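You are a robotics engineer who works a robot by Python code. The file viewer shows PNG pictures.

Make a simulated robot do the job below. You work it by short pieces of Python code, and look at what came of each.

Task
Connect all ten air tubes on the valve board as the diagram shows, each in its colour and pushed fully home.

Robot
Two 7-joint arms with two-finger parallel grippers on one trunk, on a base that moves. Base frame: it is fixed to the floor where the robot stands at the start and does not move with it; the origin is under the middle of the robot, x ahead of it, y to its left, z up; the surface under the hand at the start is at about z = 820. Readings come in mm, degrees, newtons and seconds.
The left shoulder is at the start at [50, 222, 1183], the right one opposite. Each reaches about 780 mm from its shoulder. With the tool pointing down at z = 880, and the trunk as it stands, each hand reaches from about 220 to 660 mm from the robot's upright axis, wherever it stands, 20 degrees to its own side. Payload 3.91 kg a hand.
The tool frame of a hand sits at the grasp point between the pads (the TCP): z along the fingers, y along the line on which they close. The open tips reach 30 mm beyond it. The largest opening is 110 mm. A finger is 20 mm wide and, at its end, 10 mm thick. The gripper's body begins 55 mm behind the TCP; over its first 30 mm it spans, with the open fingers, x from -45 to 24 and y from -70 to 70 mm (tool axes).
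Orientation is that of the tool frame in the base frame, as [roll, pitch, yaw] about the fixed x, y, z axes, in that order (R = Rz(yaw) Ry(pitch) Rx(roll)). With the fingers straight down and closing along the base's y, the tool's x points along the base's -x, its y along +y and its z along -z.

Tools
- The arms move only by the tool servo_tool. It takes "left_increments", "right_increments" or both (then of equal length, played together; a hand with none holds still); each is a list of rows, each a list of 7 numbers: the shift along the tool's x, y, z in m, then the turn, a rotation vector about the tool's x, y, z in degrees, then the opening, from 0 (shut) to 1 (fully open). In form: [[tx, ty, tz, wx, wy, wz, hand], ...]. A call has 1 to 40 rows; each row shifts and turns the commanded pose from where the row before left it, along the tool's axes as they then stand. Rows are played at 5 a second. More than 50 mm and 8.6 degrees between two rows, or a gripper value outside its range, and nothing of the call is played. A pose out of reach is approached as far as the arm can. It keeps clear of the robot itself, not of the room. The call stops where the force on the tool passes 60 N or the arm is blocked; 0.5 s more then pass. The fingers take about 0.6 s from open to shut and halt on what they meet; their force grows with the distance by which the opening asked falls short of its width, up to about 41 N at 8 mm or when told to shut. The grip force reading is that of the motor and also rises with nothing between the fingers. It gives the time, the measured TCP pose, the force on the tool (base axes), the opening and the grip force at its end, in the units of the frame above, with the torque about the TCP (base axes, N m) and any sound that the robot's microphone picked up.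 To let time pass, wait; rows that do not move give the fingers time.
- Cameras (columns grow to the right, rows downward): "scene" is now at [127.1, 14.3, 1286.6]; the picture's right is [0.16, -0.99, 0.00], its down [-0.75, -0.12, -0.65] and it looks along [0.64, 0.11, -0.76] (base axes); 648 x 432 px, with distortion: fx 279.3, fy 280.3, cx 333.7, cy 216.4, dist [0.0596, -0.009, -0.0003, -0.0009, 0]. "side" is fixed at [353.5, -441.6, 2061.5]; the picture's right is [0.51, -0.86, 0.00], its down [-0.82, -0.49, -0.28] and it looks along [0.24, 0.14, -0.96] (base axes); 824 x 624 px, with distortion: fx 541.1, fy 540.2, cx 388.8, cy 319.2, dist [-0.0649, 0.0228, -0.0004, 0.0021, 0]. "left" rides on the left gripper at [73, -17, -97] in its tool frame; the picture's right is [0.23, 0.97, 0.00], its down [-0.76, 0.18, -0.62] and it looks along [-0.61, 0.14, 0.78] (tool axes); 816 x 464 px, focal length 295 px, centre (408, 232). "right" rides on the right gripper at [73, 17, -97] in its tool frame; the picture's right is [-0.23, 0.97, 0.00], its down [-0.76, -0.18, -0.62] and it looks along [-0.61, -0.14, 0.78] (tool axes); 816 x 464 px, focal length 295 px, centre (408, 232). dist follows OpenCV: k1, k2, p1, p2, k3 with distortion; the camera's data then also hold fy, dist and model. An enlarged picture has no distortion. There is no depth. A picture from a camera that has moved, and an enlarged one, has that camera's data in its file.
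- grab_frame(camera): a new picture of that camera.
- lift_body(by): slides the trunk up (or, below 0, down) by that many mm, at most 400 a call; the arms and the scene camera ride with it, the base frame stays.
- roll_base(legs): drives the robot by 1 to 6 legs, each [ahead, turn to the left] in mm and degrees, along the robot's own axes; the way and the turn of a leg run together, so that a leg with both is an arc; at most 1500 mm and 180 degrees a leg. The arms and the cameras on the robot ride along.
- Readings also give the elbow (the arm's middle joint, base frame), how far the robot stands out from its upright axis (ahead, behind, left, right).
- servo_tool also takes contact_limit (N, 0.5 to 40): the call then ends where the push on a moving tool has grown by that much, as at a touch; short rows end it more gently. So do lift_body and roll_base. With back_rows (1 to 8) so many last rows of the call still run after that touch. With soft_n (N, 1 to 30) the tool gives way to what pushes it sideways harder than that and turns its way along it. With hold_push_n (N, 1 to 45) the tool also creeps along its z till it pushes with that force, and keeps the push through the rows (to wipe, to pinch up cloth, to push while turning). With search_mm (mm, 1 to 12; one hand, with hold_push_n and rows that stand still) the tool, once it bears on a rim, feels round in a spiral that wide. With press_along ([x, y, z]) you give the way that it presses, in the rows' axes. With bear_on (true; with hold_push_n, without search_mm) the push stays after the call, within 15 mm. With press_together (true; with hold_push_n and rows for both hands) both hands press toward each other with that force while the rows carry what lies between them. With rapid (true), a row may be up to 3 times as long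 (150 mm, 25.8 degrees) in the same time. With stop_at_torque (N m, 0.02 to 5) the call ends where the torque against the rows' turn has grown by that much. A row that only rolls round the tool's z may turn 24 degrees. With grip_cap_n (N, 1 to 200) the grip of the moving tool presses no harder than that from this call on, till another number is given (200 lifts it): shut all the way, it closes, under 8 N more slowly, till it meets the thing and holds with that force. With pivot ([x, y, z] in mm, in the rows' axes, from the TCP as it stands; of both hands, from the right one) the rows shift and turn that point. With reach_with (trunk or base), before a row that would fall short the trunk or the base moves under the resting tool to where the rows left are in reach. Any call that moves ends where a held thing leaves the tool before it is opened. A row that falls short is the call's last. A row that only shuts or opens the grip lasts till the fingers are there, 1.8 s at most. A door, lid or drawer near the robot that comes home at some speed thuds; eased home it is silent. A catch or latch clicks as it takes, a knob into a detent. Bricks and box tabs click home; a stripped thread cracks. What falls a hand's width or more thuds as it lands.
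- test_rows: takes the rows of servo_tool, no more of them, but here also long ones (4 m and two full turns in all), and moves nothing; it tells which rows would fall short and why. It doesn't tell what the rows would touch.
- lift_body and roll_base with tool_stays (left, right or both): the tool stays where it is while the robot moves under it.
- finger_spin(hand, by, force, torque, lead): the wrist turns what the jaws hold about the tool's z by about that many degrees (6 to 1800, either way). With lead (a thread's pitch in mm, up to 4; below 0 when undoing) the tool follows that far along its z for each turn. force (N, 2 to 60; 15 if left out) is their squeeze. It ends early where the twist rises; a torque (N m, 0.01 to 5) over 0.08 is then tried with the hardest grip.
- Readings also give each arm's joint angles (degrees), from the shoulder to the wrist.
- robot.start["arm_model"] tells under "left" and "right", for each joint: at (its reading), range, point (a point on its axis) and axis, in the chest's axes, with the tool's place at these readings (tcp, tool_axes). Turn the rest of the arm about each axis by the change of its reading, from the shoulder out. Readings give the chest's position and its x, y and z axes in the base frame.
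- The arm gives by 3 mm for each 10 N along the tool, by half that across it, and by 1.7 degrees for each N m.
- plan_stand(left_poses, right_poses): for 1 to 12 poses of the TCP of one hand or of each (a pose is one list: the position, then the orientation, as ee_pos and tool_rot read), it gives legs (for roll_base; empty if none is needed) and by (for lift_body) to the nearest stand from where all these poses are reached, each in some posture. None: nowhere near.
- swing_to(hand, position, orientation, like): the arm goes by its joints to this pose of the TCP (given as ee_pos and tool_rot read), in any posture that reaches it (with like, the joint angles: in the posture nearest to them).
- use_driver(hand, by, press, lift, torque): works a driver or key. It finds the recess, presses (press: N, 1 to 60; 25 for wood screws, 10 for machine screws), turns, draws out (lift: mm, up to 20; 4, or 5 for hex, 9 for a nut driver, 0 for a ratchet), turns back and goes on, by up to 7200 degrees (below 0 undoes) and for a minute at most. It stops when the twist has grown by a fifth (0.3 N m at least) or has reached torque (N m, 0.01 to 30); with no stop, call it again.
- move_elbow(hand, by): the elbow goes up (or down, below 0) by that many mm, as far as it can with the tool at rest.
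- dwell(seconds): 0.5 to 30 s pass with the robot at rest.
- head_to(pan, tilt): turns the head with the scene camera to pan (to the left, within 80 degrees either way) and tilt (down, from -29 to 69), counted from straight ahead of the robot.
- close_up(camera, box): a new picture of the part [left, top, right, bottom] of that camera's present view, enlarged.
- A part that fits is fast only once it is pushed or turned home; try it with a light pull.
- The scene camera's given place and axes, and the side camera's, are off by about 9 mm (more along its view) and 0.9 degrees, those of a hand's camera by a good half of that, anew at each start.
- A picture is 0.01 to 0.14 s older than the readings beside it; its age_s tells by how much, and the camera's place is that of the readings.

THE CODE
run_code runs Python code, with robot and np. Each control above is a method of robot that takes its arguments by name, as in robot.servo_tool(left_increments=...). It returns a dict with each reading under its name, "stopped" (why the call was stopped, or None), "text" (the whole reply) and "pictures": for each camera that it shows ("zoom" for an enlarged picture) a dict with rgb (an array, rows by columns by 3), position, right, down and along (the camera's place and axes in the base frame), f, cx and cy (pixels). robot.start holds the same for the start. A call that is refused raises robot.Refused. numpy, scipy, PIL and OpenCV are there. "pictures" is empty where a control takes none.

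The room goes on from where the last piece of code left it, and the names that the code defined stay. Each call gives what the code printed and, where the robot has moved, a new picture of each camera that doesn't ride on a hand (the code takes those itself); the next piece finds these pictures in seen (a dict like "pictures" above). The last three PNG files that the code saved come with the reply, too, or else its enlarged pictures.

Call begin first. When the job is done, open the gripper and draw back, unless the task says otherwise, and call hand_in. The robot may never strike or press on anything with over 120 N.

Request:
begin()

```text
The code runs in /workdir/runs/start0.
time: 0.0
left_ee_pos: [491.8, 222.2, 1070.8]
left_tool_rot: [180.0, 0.0, -180.0]
left_contact_force: [0.1, -0.3, 0.6]
left_moment: [0.02, 0.02, 0.04]
left_gripper_width: 109.7
left_grip_force: 0.1
left_joint angles: [100.7, 43.5, -91.2, 88.2, -82.4, 96.4, -134.9]
left_elbow: [277.6, 414.6, 1225.5]
right_ee_pos: [388.2, -108.2, 1100.2]
right_tool_rot: [-179.9, -0.1, 179.9]
right_contact_force: [0.2, -0.5, 0.2]
right_moment: [0.01, 0.0, 0.0]
right_gripper_width: 110.0
right_grip_force: 0.1
right_joint angles: [96.7, 34.6, -77.0, 109.0, -79.1, 103.9, -103.6]
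right_elbow: [306.0, -375.1, 1217.5]
trunk travel left (down, up): [-425.0, 57.0]
robot x, y, heading: [3.7, -2.5, 0.3]
stands out: [540.0, 293.0, 476.0, 438.0]
chest position: [0.5, 0.7, 1182.9]
chest axes: [[1.0, 0.0, 0.0], [0.0, 1.0, 0.0], [0.0, 0.0, 1.0]]
head pan, tilt: [9.3, 49.5]
at 0 s; pictures: scene, side
```

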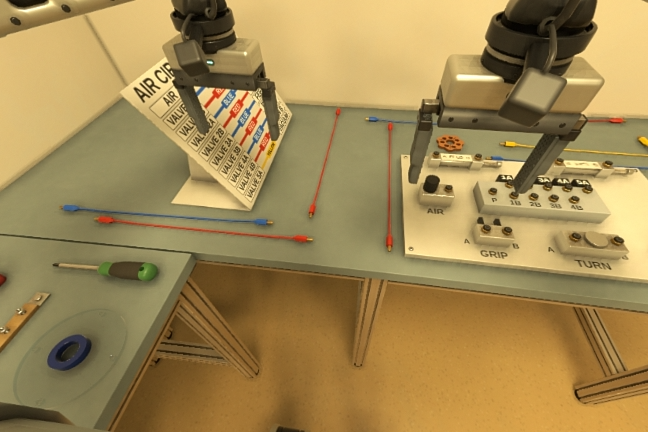

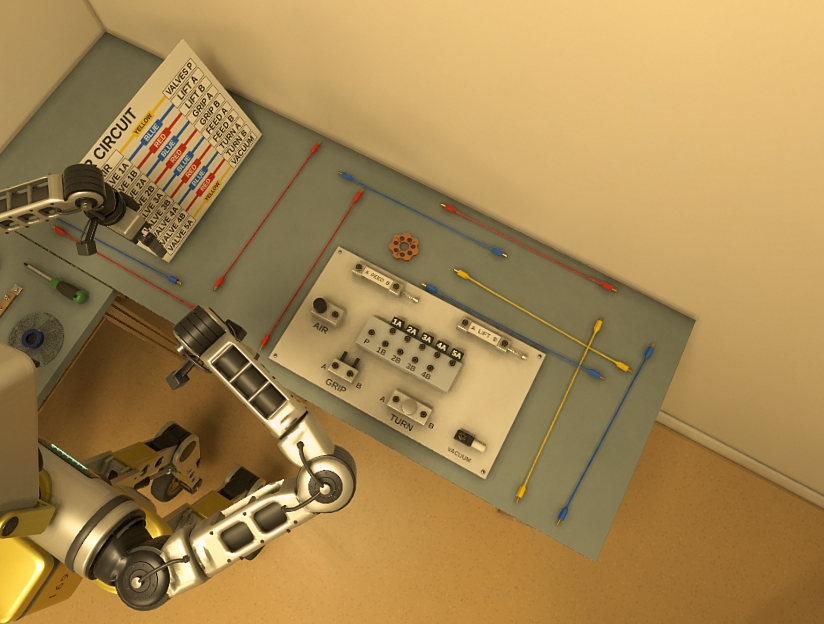

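```python
from PIL import Image
def save(p,name):
    Image.fromarray(p['rgb']).save(name)
r=robot.close_up(camera='side',box=[70,30,290,270]); save(r['pictures']['zoom'],'a.png'); print(r['text'])
r=robot.close_up(camera='side',box=[260,230,560,490]); save(r['pictures']['zoom'],'b.png')
r=robot.close_up(camera='scene',box=[110,40,310,220]); save(r['pictures']['zoom'],'c.png')
print({k:v for k,v in robot.start.items() if k not in('pictures','text')})
print({k:v for k,v in r['pictures']['zoom'].items() if k!='rgb'}, r['pictures']['zoom']['rgb'].shape)
```

```text
2.50 times; it has an f, cx and cy of its own
{'stopped': None, 'time': 0.0, 'left_ee_pos': [491.8, 222.2, 1070.8], 'left_tool_rot': [180.0, 0.0, -180.0], 'left_contact_force': [0.1, -0.3, 0.6], 'left_moment': [0.02, 0.02, 0.04], 'left_gripper_width': 109.7, 'left_grip_force': 0.1, 'left_joint angles': [100.7, 43.5, -91.2, 88.2, -82.4, 96.4, -134.9], 'left_elbow': [277.6, 414.6, 1225.5], 'right_ee_pos': [388.2, -108.2, 1100.2], 'right_tool_rot': [-179.9, -0.1, 179.9], 'right_contact_force': [0.2, -0.5, 0.2], 'right_moment': [0.01, 0.0, 0.0], 'right_gripper_width': 110.0, 'right_grip_force': 0.1, 'right_joint angles': [96.7, 34.6, -77.0, 109.0, -79.1, 103.9, -103.6], 'right_elbow': [306.0, -375.1, 1217.5], 'trunk travel left (down, up)': [-425.0, 57.0], 'robot x, y, heading': [3.7, -2.5, 0.3], 'stands out': [540.0, 293.0, 476.0, 438.0], 'chest position': [0.5, 0.7, 1182.9], 'chest axes': [[1.0, 0.0, 0.0], [0.0, 1.0, 0.0], [0.0, 0.0, 1.0]], 'head pan, tilt': [9.3, 49.5], 'arm_model': {'left': {'at': [100.74, 43.52, -91.2, 88.19, -82.35, 96.41, -134.86], 'range': [[-66.0, 170.0], [-23.0, 147.0], [-147.0, 147.0], [2.0, 144.0], [-164.0, 164.0], [-115.0, 115.0], [-172.0, 172.0]], 'point': [[50.0, 157.8, 0.0], [50.0, 222.2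, 0.0], [113.6, 283.7, 12.1], [275.6, 412.7, 42.4], [354.2, 362.1, 55.3], [491.7, 224.5, 77.2], [491.7, 224.4, 22.2]], 'axis': [[0.0, -1.0, 0.0], [-0.1864, 0.0, 0.9825], [-0.7124, -0.6886, -0.1352], [0.1721, 0.0152, -0.985], [-0.7025, 0.7029, -0.1119], [0.7073, 0.7069, -0.0006], [0.0002, 0.0006, 1.0]], 'slides': [False, False, False, False, False, False, False], 'tcp': [491.7, 224.4, -112.8], 'tool_axes': [[-1.0, -0.0022, 0.0002], [-0.0022, 1.0, -0.0006], [-0.0002, -0.0006, -1.0]]}, 'right': {'at': [96.68, 34.61, -77.04, 108.99, -79.06, 103.88, -103.56], 'range': [[-66.0, 170.0], [-23.0, 147.0], [-147.0, 147.0], [2.0, 144.0], [-164.0, 164.0], [-115.0, 115.0], [-172.0, 172.0]], 'point': [[50.0, -157.8, 0.0], [50.0, -222.2, 0.0], [123.0, -272.9, 8.5], [303.8, -375.2, 34.2], [343.7, -293.8, 60.0], [388.6, -109.1, 107.1], [388.6, -109.1, 52.1]], 'axis': [[0.0, -1.0, 0.0], [0.1163, 0.0, -0.9932], [0.8175, -0.568, 0.0957], [-0.2398, -0.1845, 0.9531], [0.2292, 0.9433, 0.2403], [-0.9718, 0.236, 0.0004], [-0.0003, 0.0004, -1.0]], 'slides': [False, False, False, False, False, False, False], 'tcp': [388.6, -109.0, -82.9], 'tool_axes': [[-1.0, 0.0016, 0.0003], [0.0016, 1.0, 0.0004], [-0.0003, 0.0004, -1.0]]}}}
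{'position': array([ 127.1,   14.3, 1286.6]), 'right': array([ 0.1623, -0.9867,  0.    ]), 'down': array([-0.7506, -0.1234, -0.6492]), 'along': array([ 0.6406,  0.1053, -0.7607]), 'f': 694.0, 'cx': 621.3, 'cy': 427.3, 'age_s': 0.039} (436, 648, 3)
at 0 s; pictures: a.png, b.png, c.png
```

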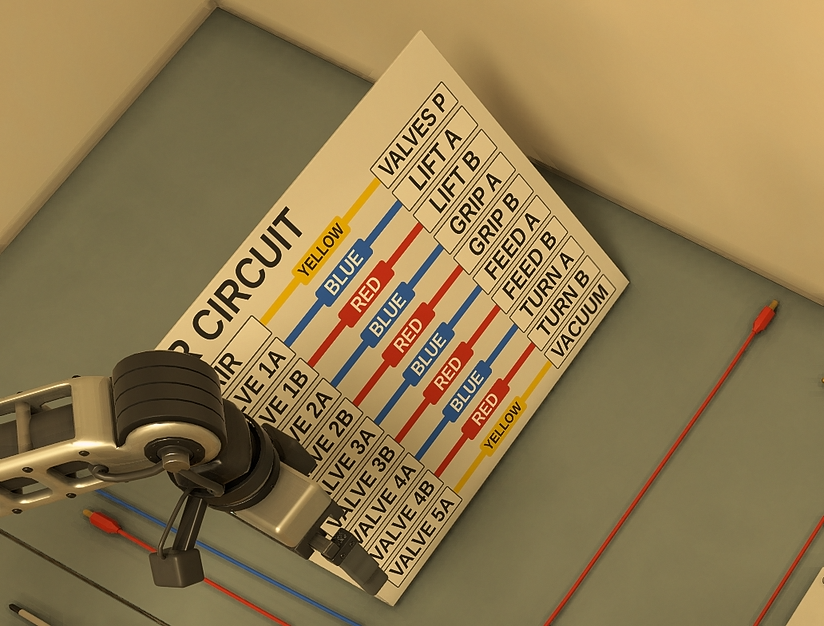

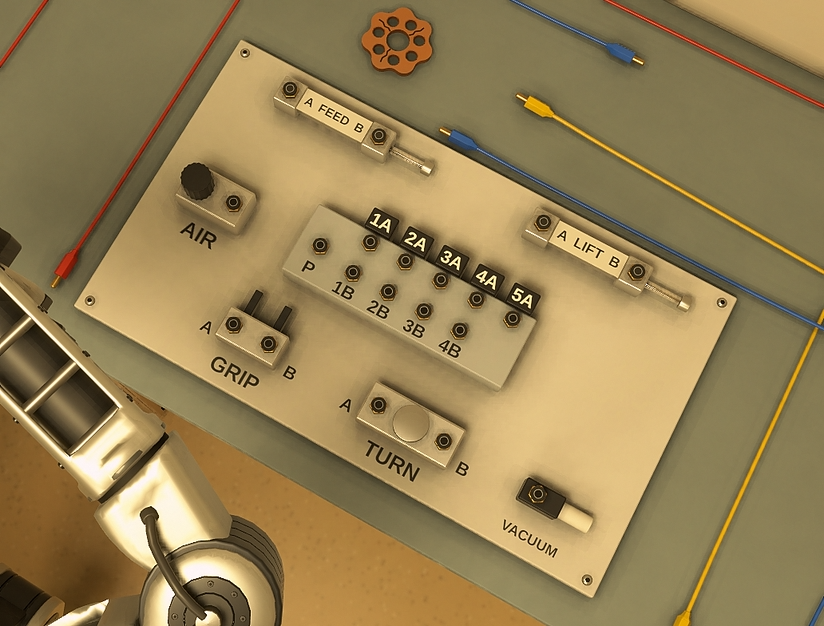

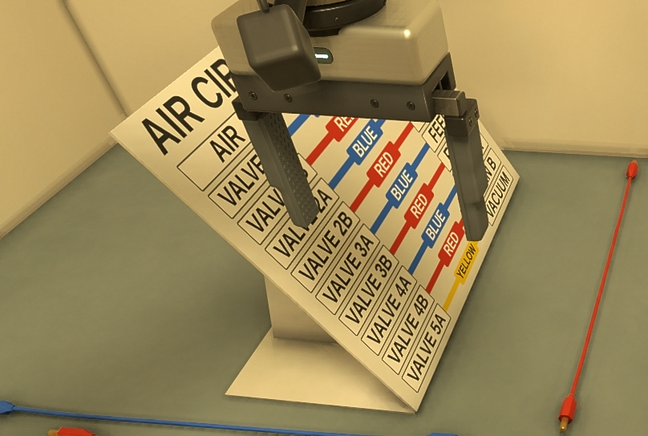

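```python
r=robot.grab_frame(camera='right'); save(r['pictures']['right'],'a.png'); print({k:v for k,v in r['pictures']['right'].items() if k!='rgb'})
r=robot.close_up(camera='scene',box=[400,130,648,290]); save(r['pictures']['zoom'],'b.png')
r=robot.close_up(camera='scene',box=[245,195,345,260]); save(r['pictures']['zoom'],'c.png')
print({k:v for k,v in robot.start['pictures']['side'].items() if k!='rgb'})
```

```text
{'position': array([ 315.4,  -93.1, 1196.7]), 'right': array([2.294e-01, 9.733e-01, 5.000e-04]), 'down': array([ 0.7609, -0.1797,  0.6235]), 'along': array([ 0.607 , -0.1427, -0.7818]), 'f': 294.9, 'cx': 408.0, 'cy': 232.0, 'age_s': 0.023}
{'position': array([ 353.5, -441.6, 2061.5]), 'right': array([ 0.5148, -0.8573,  0.    ]), 'down': array([-0.8235, -0.4945, -0.2779]), 'along': array([ 0.2382,  0.1431, -0.9606]), 'f': 541.1, 'cx': 388.8, 'cy': 319.2, 'fy': 540.2, 'dist': array([-0.0649,  0.0228, -0.0004,  0.0021,  0.    ]), 'model': 'radial', 'age_s': 0.026}
at 0 s; pictures: a.png, b.png, c.png
```

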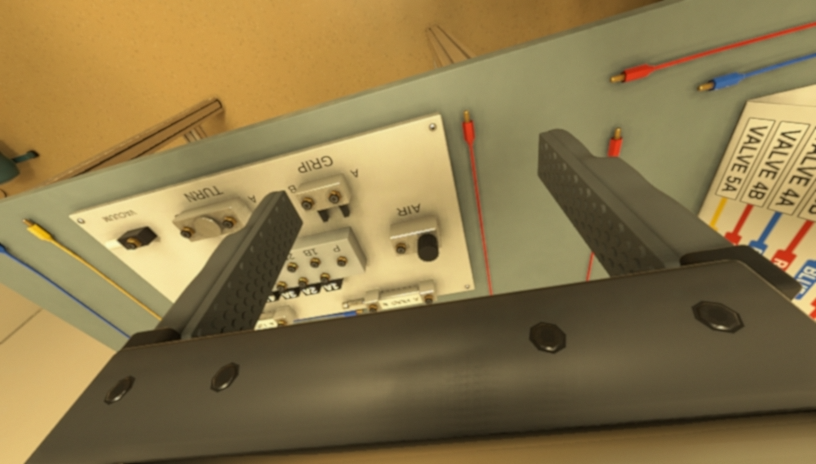

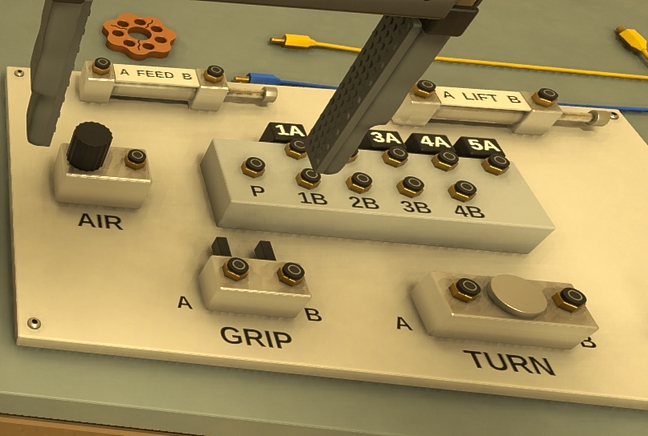

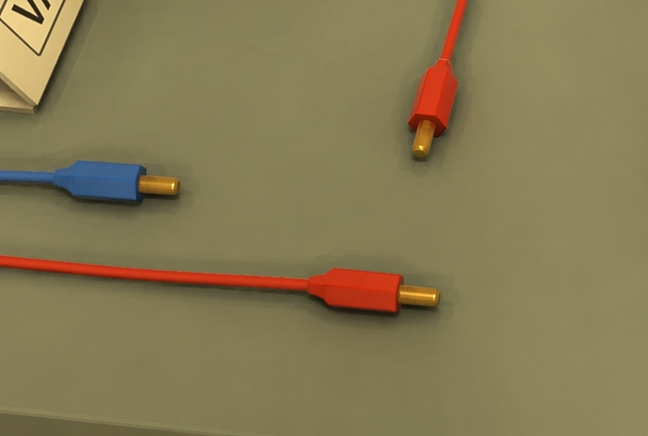

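```python
import cv2, time
from scipy.spatial.transform import Rotation as Rot
np.set_printoptions(precision=1,suppress=True,linewidth=160)
def ray(p,u,v):
    fx=p['f']; fy=p.get('fy',fx)
    if 'dist' in p:
        K=np.array([[fx,0,p['cx']],[0,fy,p['cy']],[0,0,1.]])
        x,y=cv2.undistortPoints(np.array([[[u,v]]],float),K,np.array(p['dist'],float))[0,0]
    else:
        x=(u-p['cx'])/fx; y=(v-p['cy'])/fy
    d=x*np.array(p['right'])+y*np.array(p['down'])+np.array(p['along'])
    return np.array(p['position'],float), d/np.linalg.norm(d)
def onz(p,u,v,z):
    o,d=ray(p,u,v); return o+d*(z-o[2])/d[2]
def proj(p,X):
    d=np.array(X,float)-p['position']
    c=np.array([d@p['right'],d@p['down'],d@p['along']])
    fx=p['f']; fy=p.get('fy',fx)
    if 'dist' in p:
        K=np.array([[fx,0,p['cx']],[0,fy,p['cy']],[0,0,1.]])
        return cv2.projectPoints(c[None],np.zeros(3),np.zeros(3),K,np.array(p['dist'],float))[0][0,0]
    return np.array([p['cx']+fx*c[0]/c[2],p['cy']+fy*c[1]/c[2]])
def tri(rays):
    A=np.zeros((3,3));b=np.zeros(3)
    for o,d in rays:
        M=np.eye(3)-np.outer(d,d);A+=M;b+=M@o
    X=np.linalg.solve(A,b)
    return X,[float(np.linalg.norm(np.cross(X-o,d))) for o,d in rays]
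S0=robot.start['pictures']['side']; C0=robot.start['pictures']['scene']
zb=robot.close_up(camera='side',box=[260,230,560,490])['pictures']['zoom']
zc=robot.close_up(camera='scene',box=[400,130,648,290])['pictures']['zoom']
pts={'AIR':((233,203),(137,156)),'P':((320,245),(255,164)),'1B':((352,272),(309,175)),'2B':((388,291),(361,179)),'3B':((424,311),(413,183)),'4B':((459,330),(465,187)),'5A':((512,318),(498,160)),
'GA':((233,324),(237,265)),'GB':((269,343),(294,270)),'TA':((379,405),(468,285)),'TB':((443,440),(574,295)),'FA':((289,89),(102,64)),'FB':((379,135),(214,71)),'LA':((543,221),(426,87)),'LB':((637,271),(548,94))}
for k,(a,b) in pts.items():
    print(k,*tri([ray(zb,*a),ray(zc,*b)]))
for k,a in {'1A':(370,242),'2A':(405,261),'3A':(441,280),'4A':(476,299),'VAC':(538,494)}.items(): print(k,onz(zb,*a,870))
tubes={'r_near':[(57,230),(200,310)],'b_near':[(55,218),(180,283)],'r1':[(217,290),(319,144)],'r2':[(262,350),(361,191)],'b_far':[(340,174),(507,256)],'r_far':[(441,206),(618,290)],'b_mid':[(421,284),(605,378)],'y_mid':[(455,270),(632,371)],'y_r':[(600,319),(520,501)],'b_r':[(653,344),(560,525)]}
for k,v in tubes.items():
    a,b=[onz(S0,*q,826) for q in v]; print(k,a,b,np.linalg.norm(a-b))
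for q in [(106,33),(695,320),(598,560),(118,292),(184,40),(263,135),(168,262)]: print(q,onz(S0,*q,820))
```

```text
AIR [ 592.9 -154.4  875.3] [1.0973724437254408, 1.097372443725397]
P [ 602.2 -245.9  870.9] [0.3400549533564924, 0.3400549533565755]
1B [ 596.  -285.   870.4] [1.3457320062979818, 1.3457320062979072]
2B [ 598.2 -323.5  869.9] [1.7331589095183277, 1.7331589095184354]
3B [ 599.8 -361.8  869.4] [2.5744112860787647, 2.574411286078823]
4B [ 601.2 -399.   869.5] [2.859765468235786, 2.859765468235915]
5A [ 637.2 -435.9  868.9] [3.1080562145242605, 3.108056214524458]
GA [ 495.7 -215.   870.7] [1.6172727531093694, 1.617272753109377]
GB [ 498.1 -253.3  869.8] [1.8306203659878468, 1.83062036598807]
TA [ 503.7 -369.6  867.3] [4.338163073619042, 4.338163073619182]
TB [ 506.4 -436.7  867.1] [4.228399773310898, 4.228399773310887]
FA [ 722.1 -138.   865.6] [3.2114176258381693, 3.2114176258382003]
FB [ 728.3 -237.1  863.8] [0.9705721474830747, 0.9705721474830343]
LA [ 735.8 -416.8  862.1] [0.5970834710980395, 0.597083471097985]
LB [ 739.6 -516.6  863. ] [2.393156295874379, 2.3931562958745696]
1A [ 629.3 -285.5  870. ]
2A [ 630.4 -323.7  870. ]
3A [ 632.  -362.4  870. ]
4A [ 633. -400.  870.]
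VAC [ 505.  -537.2  870. ]
r_near [425.3 596.2 826. ] [445.1 144.9 826. ] 451.82025182093327
b_near [448.5 623.9 826. ] [475.3 229.3 826. ] 395.46334590409344
r1 [507.9 139.3 826. ] [979. 150. 826.] 471.1678673879498
r2 [441.7 -40.9 826. ] [916.7 -20.  826. ] 475.4898515395725
b_far [931.   53.1 826. ] [ 949.3 -423.8  826. ] 477.22918853171177
r_far [ 984.8 -216.8  826. ] [1010.8 -698.   826. ] 481.9097240655421
b_mid [ 776.3 -278.6  826. ] [ 796.1 -761.5  826. ] 483.2198438301152
y_mid [ 850.6 -331.6  826. ] [ 843.9 -809.6  826. ] 477.9897370774123
y_r [ 920.5 -690.8  826. ] [ 452.  -716.4  826. ] 469.22124584615784
b_r [ 929.8 -826.6  826. ] [ 451.7 -814.8  826. ] 478.2725630656554
(106, 33) [983.3 906.3 820. ]
(695, 320) [1041.6 -894.2  820. ]
(598, 560) [ 429.3 -920.2  820. ]
(118, 292) [376.8 352.8 820. ]
(184, 40) [1077.4  686.   820. ]
(263, 135) [929.1 298.5 820. ]
(168, 262) [504.9 293.  820. ]
at 0 s; pictures: 008_zoom.png, 009_zoom.png
```

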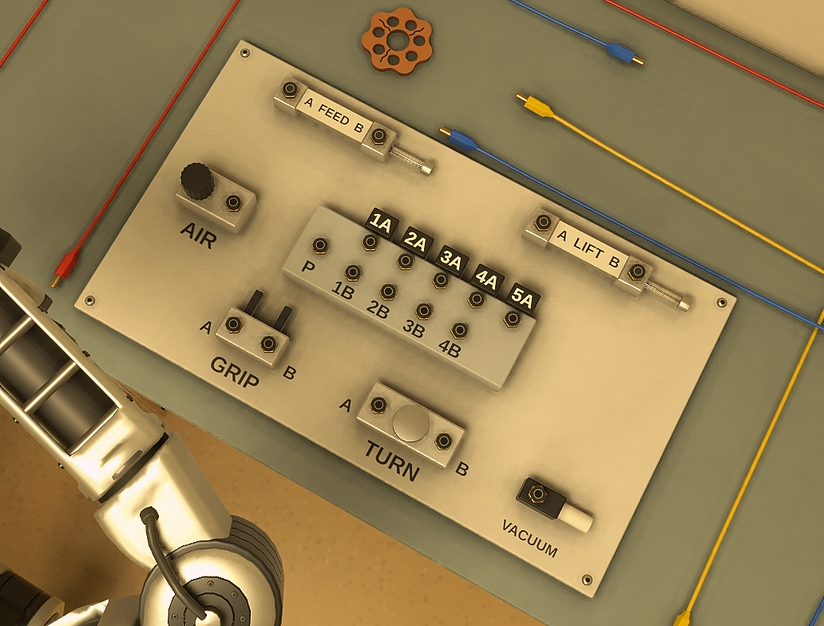

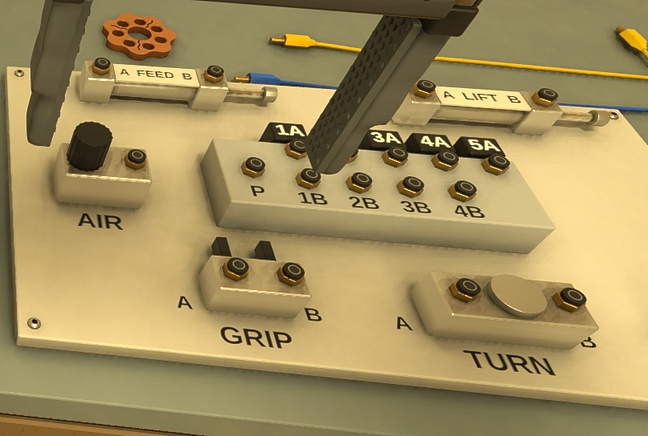

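```python
t=time.time()
r=robot.head_to(pan=-45,tilt=60); save(robot.grab_frame(camera='scene')['pictures']['scene'],'a.png')
r=robot.head_to(pan=0,tilt=69); 
print(r['text']); print(r.keys()); print(time.time()-t)
r=robot.close_up(camera='side',box=[0,300,400,624]); save(r['pictures']['zoom'],'b.png')
```

```text
time: 3.1
left_ee_pos: [491.8, 222.2, 1070.8]
left_tool_rot: [180.0, 0.0, -180.0]
left_contact_force: [0.0, -0.1, 0.0]
left_moment: [0.03, 0.02, -0.04]
left_gripper_width: 109.7
left_grip_force: 0.0
left_joint angles: [100.7, 43.5, -91.2, 88.2, -82.4, 96.4, -134.9]
left_elbow: [277.6, 414.6, 1225.5]
right_ee_pos: [388.2, -108.2, 1100.2]
right_tool_rot: [-179.9, -0.1, 179.9]
right_contact_force: [-0.5, -0.7, 0.2]
right_moment: [-0.03, 0.0, -0.01]
right_gripper_width: 110.0
right_grip_force: 0.1
right_joint angles: [96.7, 34.6, -77.0, 109.0, -79.1, 103.9, -103.6]
right_elbow: [306.0, -375.1, 1217.5]
trunk travel left (down, up): [-425.0, 57.0]
robot x, y, heading: [3.7, -2.5, 0.3]
stands out: [540.0, 293.0, 476.0, 438.0]
chest position: [0.5, 0.7, 1182.9]
chest axes: [[1.0, 0.0, 0.0], [0.0, 1.0, 0.0], [0.0, 0.0, 1.0]]
head pan, tilt: [0.0, 68.7]
dict_keys(['stopped', 'text', 'time', 'left_ee_pos', 'left_tool_rot', 'left_contact_force', 'left_moment', 'left_gripper_width', 'left_grip_force', 'left_joint angles', 'left_elbow', 'right_ee_pos', 'right_tool_rot', 'right_contact_force', 'right_moment', 'right_gripper_width', 'right_grip_force', 'right_joint angles', 'right_elbow', 'trunk travel left (down, up)', 'robot x, y, heading', 'stands out', 'chest position', 'chest axes', 'head pan, tilt', 'pictures'])
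2.7488389015197754
at 3 s; pictures: scene, side, a.png, b.png
```

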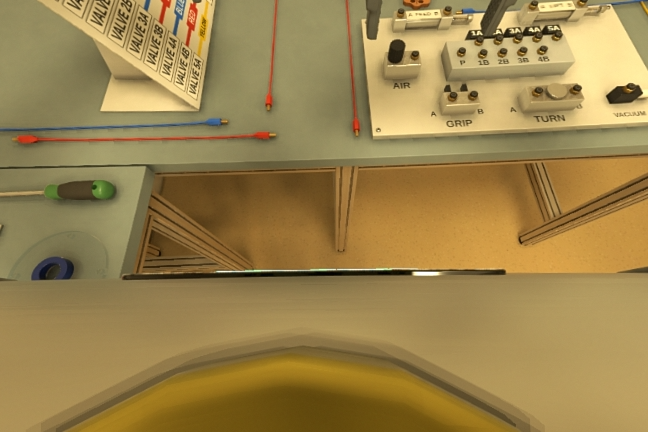

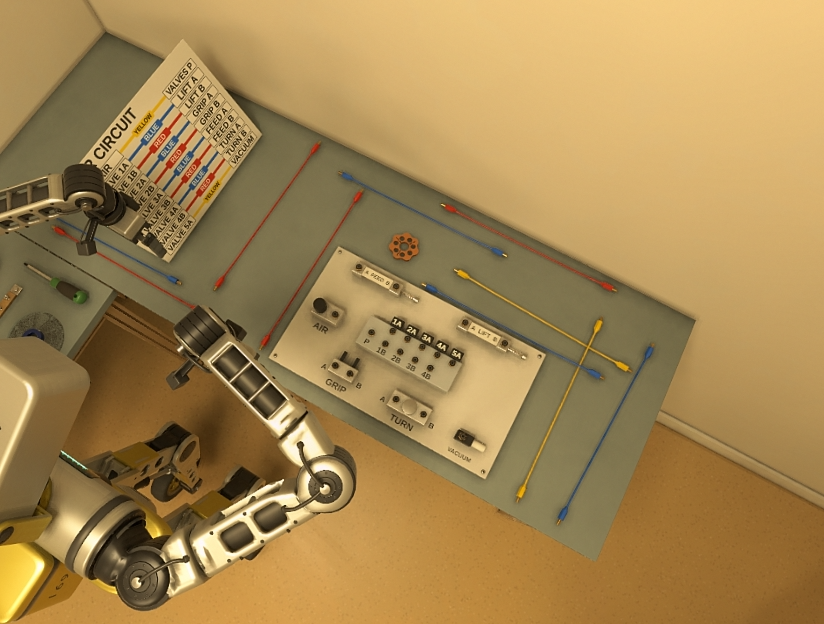

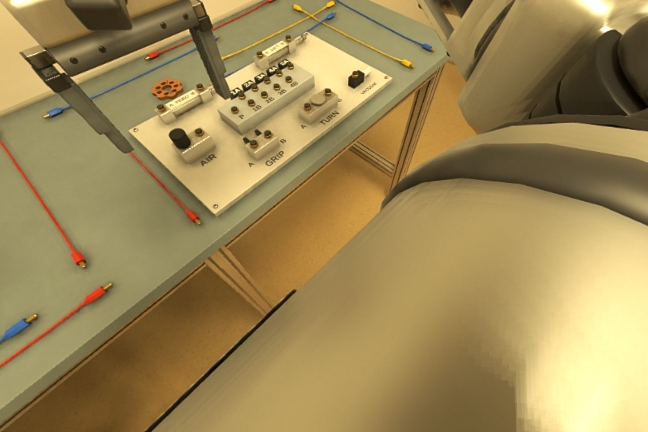

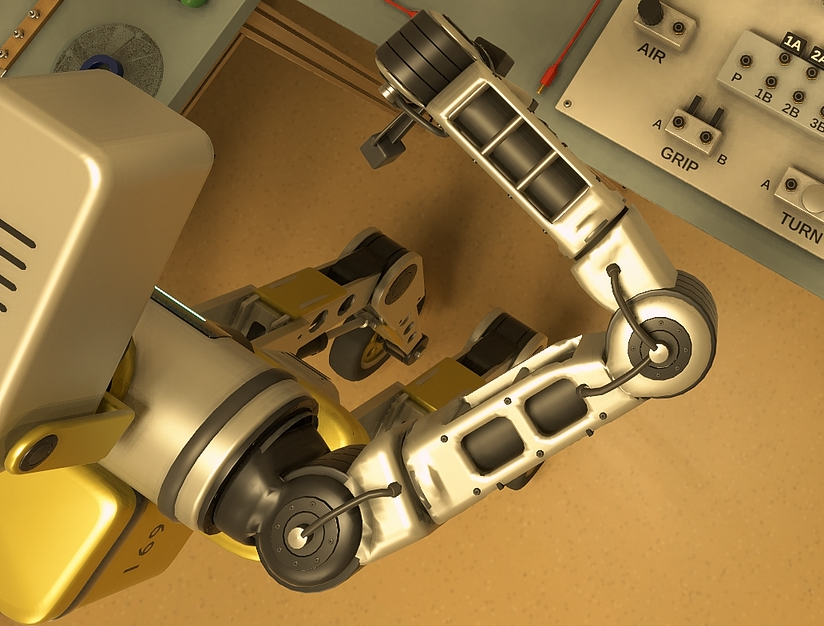

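```python
from scipy.spatial.transform import Slerp
ST={}
def upd(r):
    global ST
    if 'left_ee_pos' in r: ST=dict(r)
    return r
upd(robot.head_to(pan=0,tilt=45))
def RM(rpy): return Rot.from_euler('xyz',rpy,degrees=True).as_matrix()
def RPY(R): return Rot.from_matrix(R).as_euler('xyz',degrees=True)
def pose(h): return np.array(ST[h+'_ee_pos'],float),RM(ST[h+'_tool_rot'])
def Rz(a): return Rot.from_euler('z',a,degrees=True).as_matrix()
def Ry(a): return Rot.from_euler('y',a,degrees=True).as_matrix()
def Rx(a): return Rot.from_euler('x',a,degrees=True).as_matrix()
GR={'left':1.0,'right':1.0}
def mkrows(p0,R0,p1,R1,g,step=30,astep=6,n=None,piv=np.zeros(3)):
    p1=np.array(p1,float)
    rv=Rot.from_matrix(R0.T@R1).as_rotvec()
    if n is None: n=max(1,int(np.ceil(max(np.linalg.norm(p1-p0)/step,np.degrees(np.linalg.norm(rv))/astep))))
    rows=[];pp,Rp=p0,R0
    q0=p0+R0@piv;q1=p1+R1@piv
    for i in range(1,n+1):
        R=R0@Rot.from_rotvec(rv*i/n).as_matrix(); p=q0+(q1-q0)*i/n-R@piv
        rows.append(list(Rp.T@(p-pp)/1000)+list(np.degrees(rv/n))+[float(g)])
        pp,Rp=p,R
    return [[float(x) for x in r_] for r_ in rows]
def brief(h,r=None):
    r=r or ST
    print(h,'pos',r[h+'_ee_pos'],'rot',r[h+'_tool_rot'],'F',r[h+'_contact_force'],'w',r[h+'_gripper_width'],'gf',r[h+'_grip_force'],'stop',r['stopped'])
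def extra(r):
    keys=('time','left_','right_','trunk travel','robot x','stands out','chest ','head pan')
    s=[l for l in r['text'].split('\n') if not l.startswith(keys)]
    if s: print('  >>',' | '.join(s))
def go(h,p=None,R=None,g=None,step=30,astep=6,quiet=False,**kw):
    p0,R0=pose(h)
    if p is None:p=p0
    if R is None:R=R0
    if g is not None: GR[h]=g
    rows=mkrows(p0,R0,p,R,GR[h],step,astep)
    for i in range(0,len(rows),40):
        r=upd(robot.servo_tool(**{h+'_increments':rows[i:i+40]},**kw))
        if r['stopped']: break
    err=np.linalg.norm(pose(h)[0]-p)
    if not quiet or r['stopped'] or err>3: brief(h); extra(r)
    return r
def test(h,p,R):
    p0,R0=pose(h)
    rows=mkrows(p0,R0,p,R,GR[h],100,20)
    r=robot.test_rows(**{h+'_increments':rows}); return r['text']
RD=RM([180,0,180])
r=go('left',[400,120,1120],RD)
print(r['pictures'].keys())
r=upd(robot.roll_base(legs=[[0,-80],[338,0],[0,80]])); print(r['text'])
```

```text
left pos [400.1, 123.8, 1119.2] rot [179.9, 0.1, -180.0] F [0.3, -0.3, -0.4] w 109.7 gf 0.1 stop None
  >> left joints allow a turn about the tool's z of: [60.0, -310.0]
dict_keys([])
time: 14.9
left_ee_pos: [463.8, -201.4, 1119.0]
left_tool_rot: [180.0, 0.1, -179.3]
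left_contact_force: [0.3, -0.4, 0.2]
left_moment: [0.0, -0.01, 0.0]
left_gripper_width: 109.7
left_grip_force: 0.1
left_joint angles: [106.1, 36.9, -85.5, 105.8, -73.5, 99.8, -109.0]
left_elbow: [351.1, 60.5, 1256.4]
right_ee_pos: [454.2, -433.9, 1099.2]
right_tool_rot: [180.0, 0.0, -179.6]
right_contact_force: [-0.2, 0.0, 1.1]
right_moment: [-0.01, -0.01, 0.0]
right_gripper_width: 110.0
right_grip_force: 0.0
right_joint angles: [96.6, 34.6, -77.0, 109.0, -79.1, 103.9, -103.6]
right_elbow: [370.3, -700.0, 1216.3]
trunk travel left (down, up): [-425.0, 57.0]
robot x, y, heading: [62.9, -327.0, 0.2]
stands out: [446.0, 293.0, 445.0, 438.0]
chest position: [63.5, -328.0, 1181.9]
chest axes: [[1.0, 0.0078, 0.0], [-0.0078, 1.0, 0.0001], [0.0, -0.0001, 1.0]]
head pan, tilt: [0.0, 45.0]
at 15 s; pictures: scene, side
```

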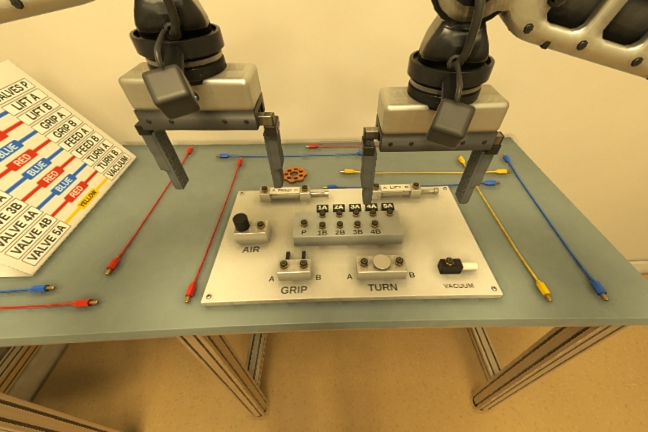

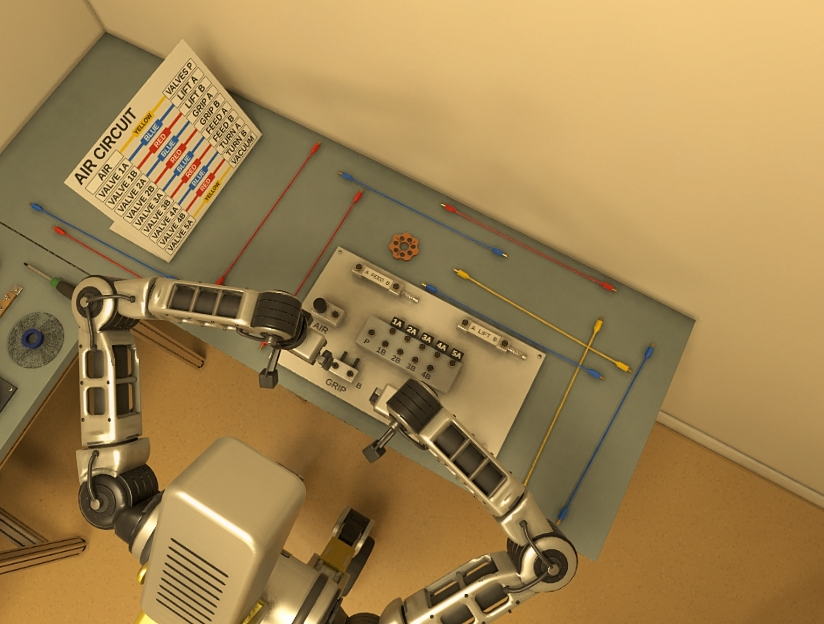

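```python
r=robot.close_up(camera='side',box=[55,30,285,270]); save(r['pictures']['zoom'],'a.png')
r=go('left',[430,-80,1120],RD)
r=go('right',[580,-380,980],Ry(-25)@RD)
r=robot.grab_frame(camera='right'); save(r['pictures']['right'],'b.png')
print(r['text'])
r=robot.close_up(camera='right',box=[270,60,570,230]); save(r['pictures']['zoom'],'c.png');print(r['text'])
```

```text
left pos [428.7, -76.8, 1121.1] rot [-179.8, 0.2, 180.0] F [0.5, 0.1, 0.4] w 109.7 gf 0.2 stop None
  >> left joints allow a turn about the tool's z of: [50.0, -300.0]
right pos [577.9, -378.9, 978.1] rot [180.0, 25.0, -179.8] F [0.1, -0.4, 0.2] w 110.0 gf 0.1 stop None
  >> right joints allow a turn about the tool's z of: [310.0, -70.0]
taken
2.72 times; it has an f, cx and cy of its own
at 18 s; pictures: scene, side, a.png, b.png, c.png
```

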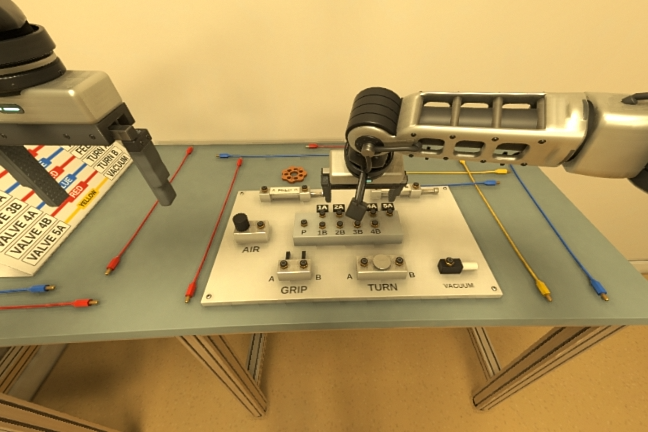

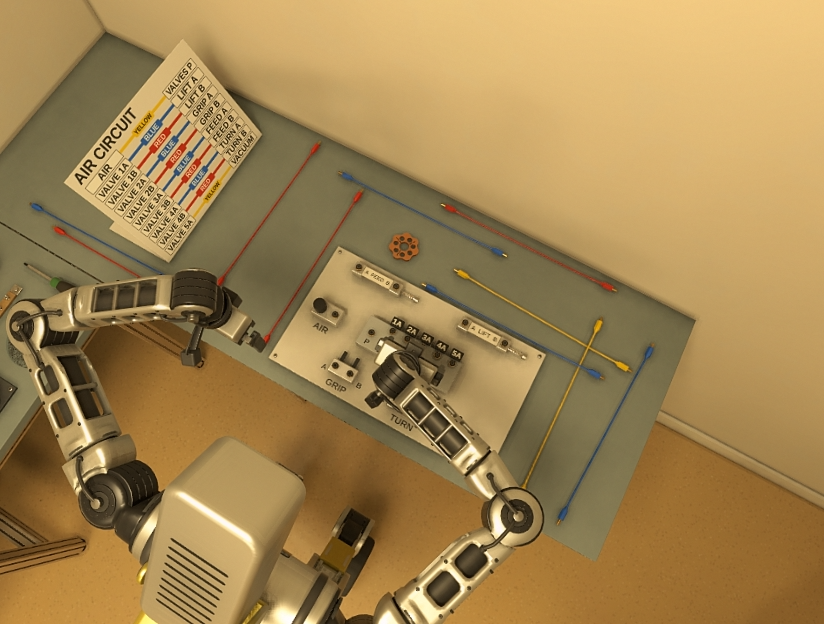

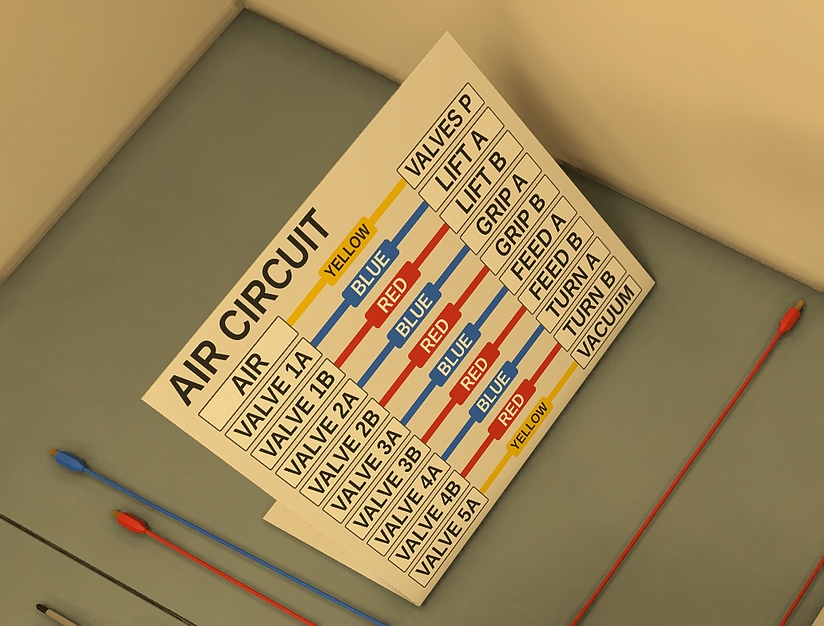

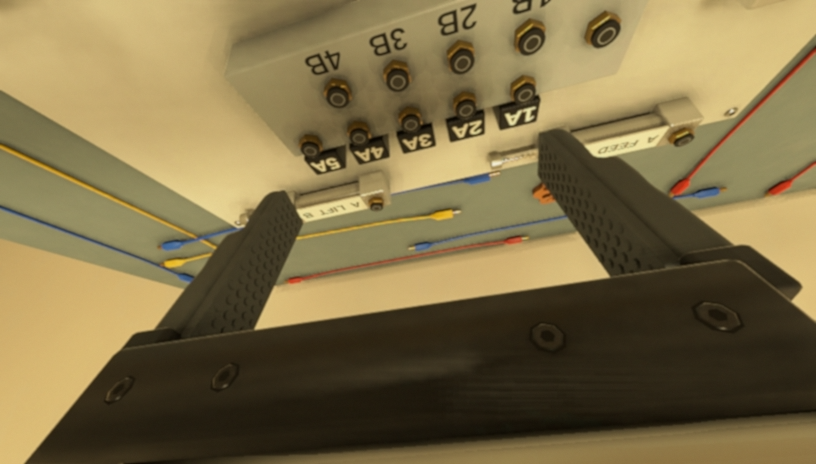

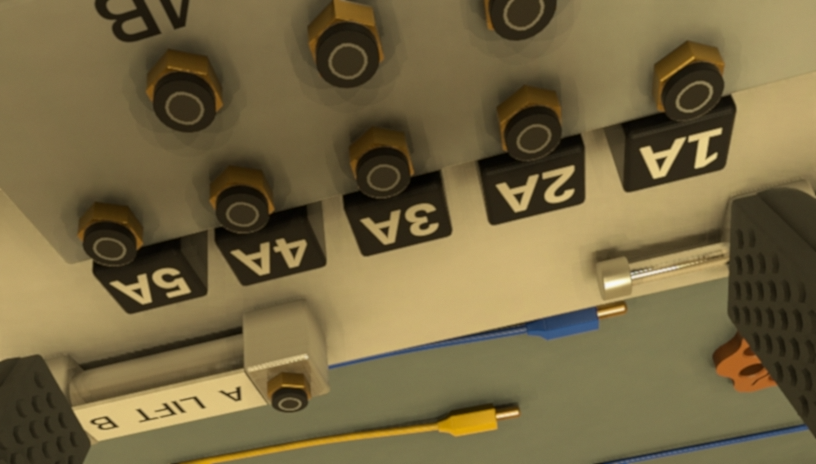

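```python
PORT={'AIR':[592.9,-154.4,868],'P':[595,-245.9,868],'1B':[596,-285,868],'2B':[598,-323.5,868],'3B':[599.8,-361.8,868],'4B':[601.2,-399,868],
'1A':[629.3,-285.5,868],'2A':[630.4,-323.7,868],'3A':[632,-362.4,868],'4A':[633,-400,868],'5A':[635,-437,868],
'GA':[495.7,-215,868],'GB':[498,-253,868],'TA':[503.7,-369.6,868],'TB':[506.4,-436.7,868],'VAC':[507,-537,862],
'FA':[722,-138,863],'FB':[727,-237,863],'LA':[735.8,-416.8,863],'LB':[739.6,-516.6,863]}
PORT={k:np.array(v,float) for k,v in PORT.items()}
PORT['P'][0]=602
CAL={'left':np.zeros(6),'right':np.zeros(6),'scene':np.zeros(6),'side':np.zeros(6)}
def corr(p,c):
    Rc=np.stack([p['right'],p['down'],p['along']],1)
    U,_,Vt=np.linalg.svd(Rc);Rc=U@Vt
    q=dict(p); q['position']=np.array(p['position'])+Rc@c[:3]
    R2=Rc@Rot.from_rotvec(np.radians(c[3:6])).as_matrix()
    q['right'],q['down'],q['along']=R2.T
    q['raw']=p
    return q
def shot(cam): 
    p=robot.grab_frame(camera=cam)['pictures'][cam]; return corr(p,CAL[cam])
def zoom(cam,box):
    p=robot.close_up(camera=cam,box=[int(round(b)) for b in box])['pictures']['zoom']; return corr(p,CAL[cam])
def zoom_at(cam,full,X,k=4):
    H,W=full['rgb'].shape[:2]; u,v=proj(full,X); w,h=W/k,H/k
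    l=min(max(u-w/2,0),W-w); t=min(max(v-h/2,0),H-h)
    return zoom(cam,[l,t,l+w,t+h])
def projN(p,X):
    d=X-p['position']; z=d@p['along']
    return np.stack([p['cx']+p['f']*(d@p['right'])/z,p['cy']+p.get('fy',p['f'])*(d@p['down'])/z],-1)
def warp(p,C,ex,ey,hw,hh,s):
    xs=np.arange(-hw*s,hw*s+1)/s; ys=np.arange(-hh*s,hh*s+1)/s
    X=C+xs[None,:,None]*np.array(ex,float)+ys[:,None,None]*np.array(ey,float)
    uv=projN(p,X).astype(np.float32)
    return cv2.remap(p['rgb'],uv[...,0],uv[...,1],cv2.INTER_CUBIC)
full=shot('right')
ims=[]
for k in ['1B','2B','3B','4B','2A','5A']:
    z=zoom_at('right',full,PORT[k],5)
    ims.append(warp(z,PORT[k],[0,-1,0],[-1,0,0],16,16,8))
Image.fromarray(np.vstack([np.hstack(ims[:3]),np.hstack(ims[3:])])).save('a.png')
```

```text
at 18 s; pictures: a.png
```

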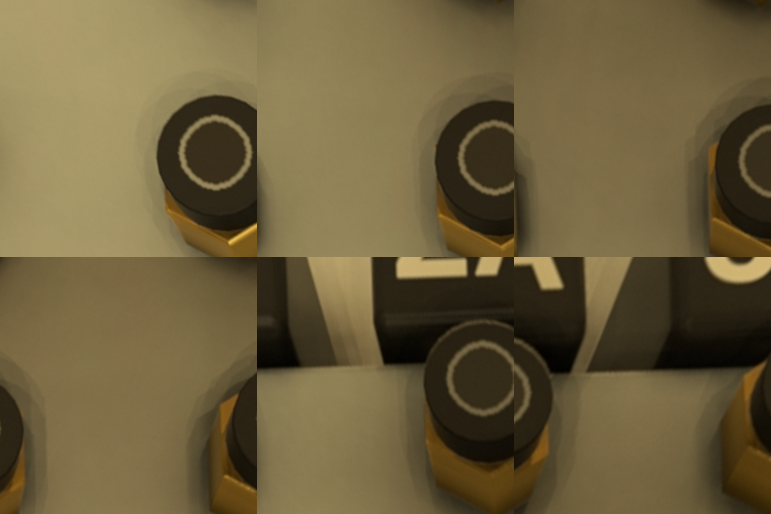

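```python
def ringk(r,s):
    n=int(np.ceil(r*1.55*s)); y,x=np.mgrid[-n:n+1,-n:n+1]; d=np.hypot(x,y)/s
    t=np.exp(-((d-r)/(0.09*r))**2/2); m=(d<r*1.5).astype(np.float32)
    return t.astype(np.float32),m,n
def findring(p,X,hw=10,s=6,rs=(4.0,4.2,4.4)):
    W=hw+8
    im=warp(p,X,[1,0,0],[0,1,0],W,W,s).astype(np.float32)
    g=im.mean(2); best=None
    for r in rs:
        t,m,n=ringk(r,s)
        c=cv2.matchTemplate(g,t,cv2.TM_CCOEFF_NORMED,mask=m); c=np.nan_to_num(c,nan=0,posinf=0,neginf=0); c[c>1.001]=0
        j,i=np.unravel_index(np.argmax(c),c.shape)
        if best is None or c[j,i]>best[0]:
            di=dj=0
            if 0<i<c.shape[1]-1 and 0<j<c.shape[0]-1:
                di=0.5*(c[j,i-1]-c[j,i+1])/(c[j,i-1]-2*c[j,i]+c[j,i+1]-1e-9); dj=0.5*(c[j-1,i]-c[j+1,i])/(c[j-1,i]-2*c[j,i]+c[j+1,i]-1e-9)
            best=(float(c[j,i]),X+np.array([(i+di+n)/s-W,(j+dj+n)/s-W,0]),r)
    return best
for k in PORT: PORT[k][1]-=14
OBS=[]
def observe(cam,keys=None,hw=10,k=4,thr=0.6,rs=(4.0,4.2,4.4),verbose=True,tag=None):
    full=shot(cam); H,W=full['rgb'].shape[:2]; out={}; zs=[]
    for key in (keys or PORT):
        X=PORT[key]
        if (X-full['position'])@full['along']<30: continue
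        u,v=proj(full,X)
        if not(25<u<W-25 and 20<v<H-20): continue
        if cam in('left','right') and v>340: continue
        if np.linalg.norm(X-full['position'])>(330 if cam in('left','right') else 2000): continue
        z=None
        for zz in zs:
            uu,vv=proj(zz,X); h_,w_=zz['rgb'].shape[:2]; mg=zz['f']*14/np.linalg.norm(X-zz['position'])
            if mg<uu<w_-mg and mg<vv<h_-mg: z=zz
        if z is None: z=zoom_at(cam,full,X,k); zs.append(z)
        sc,Y,r=findring(z,X,hw,rs=rs)
        if sc>thr:
            raw={kk:vv for kk,vv in z['raw'].items() if kk!='rgb'}
            OBS.append(dict(cam=cam,key=key,p=raw,uv=proj(z,Y),tag=tag,t=ST['time'])); out[key]=(Y-X)[:2]
    if verbose: print(cam,{k_:list(np.round(v,1)) for k_,v in out.items()})
    return out
def ori(psi,a): return Rz(psi)@Ry(-a)@RD
RS=(3.8,4.0,4.2,4.4,4.6)
observe('right',rs=RS)
for p_,psi,a in [([600,-380,960],0,0),([600,-370,960],45,10),([610,-380,960],-60,10),([620,-370,960],-110,0)]:
    go('right',p_,ori(psi,a),quiet=True); observe('right',rs=RS)
save(shot('right'),'a.png')
```

```text
right {'P': [np.float64(-1.8), np.float64(7.7)], '1B': [np.float64(-3.0), np.float64(3.1)], '2B': [np.float64(-3.7), np.float64(0.3)], '3B': [np.float64(-4.1), np.float64(-2.6)], '4B': [np.float64(-4.1), np.float64(-6.7)], '1A': [np.float64(0.5), np.float64(4.8)], '2A': [np.float64(0.9), np.float64(1.8)], '3A': [np.float64(0.6), np.float64(-0.8)], '4A': [np.float64(1.0), np.float64(-4.4)], '5A': [np.float64(0.4), np.float64(-8.7)], 'LA': [np.float64(7.5), np.float64(-7.1)]}
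right {'P': [np.float64(-2.9), np.float64(8.8)], '1B': [np.float64(-4.2), np.float64(3.6)], '2B': [np.float64(-4.9), np.float64(0.3)], '3B': [np.float64(-5.3), np.float64(-3.0)], '4B': [np.float64(-5.3), np.float64(-7.5)], '2A': [np.float64(0.0), np.float64(1.8)], '3A': [np.float64(-0.3), np.float64(-1.2)], '4A': [np.float64(0.1), np.float64(-5.2)], '5A': [np.float64(-0.6), np.float64(-9.8)], 'LA': [np.float64(7.1), np.float64(-8.0)]}
right pos [600.5, -372.8, 961.8] rot [179.7, 10.2, -135.3] F [0.1, -0.2, 0.2] w 110.0 gf 0.1 stop None
  >> right joints allow a turn about the tool's z of: [340.0, 0.0]
right {'P': [np.float64(-2.5), np.float64(4.5)], '1B': [np.float64(-3.9), np.float64(-0.7)], '2B': [np.float64(-4.6), np.float64(-4.0)], '3B': [np.float64(-5.1), np.float64(-7.4)], '4B': [np.float64(-5.2), np.float64(-11.7)], '1A': [np.float64(0.1), np.float64(1.0)], '2A': [np.float64(0.3), np.float64(-2.6)], '3A': [np.float64(-0.1), np.float64(-5.6)], '4A': [np.float64(0.2), np.float64(-9.6)], 'GA': [np.float64(-11.7), np.float64(2.7)], 'FB': [np.float64(10.0), np.float64(5.9)]}
right {'2B': [np.float64(-2.4), np.float64(2.3)], '3B': [np.float64(-2.8), np.float64(-1.1)], '4B': [np.float64(-2.8), np.float64(-5.4)], '2A': [np.float64(2.5), np.float64(3.7)], '3A': [np.float64(2.2), np.float64(0.8)], '4A': [np.float64(2.6), np.float64(-3.2)], '5A': [np.float64(2.0), np.float64(-7.7)], 'TA': [np.float64(-10.6), np.float64(-0.1)], 'TB': [np.float64(-10.8), np.float64(-5.5)], 'LA': [np.float64(9.6), np.float64(-6.2)]}
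right {'2B': [np.float64(-0.8), np.float64(0.3)], '3B': [np.float64(-1.2), np.float64(-3.2)], '4B': [np.float64(-1.2), np.float64(-7.8)], '2A': [np.float64(4.1), np.float64(1.6)], '3A': [np.float64(3.9), np.float64(-1.4)], '4A': [np.float64(4.3), np.float64(-5.6)], '5A': [np.float64(3.7), np.float64(-10.5)], 'GA': [np.float64(-4.5), np.float64(8.7)], 'GB': [np.float64(-5.5), np.float64(6.1)], 'TB': [np.float64(-7.7), np.float64(-8.3)], 'LA': [np.float64(11.3), np.float64(-9.0)]}
at 28 s; pictures: scene, side, a.png
```

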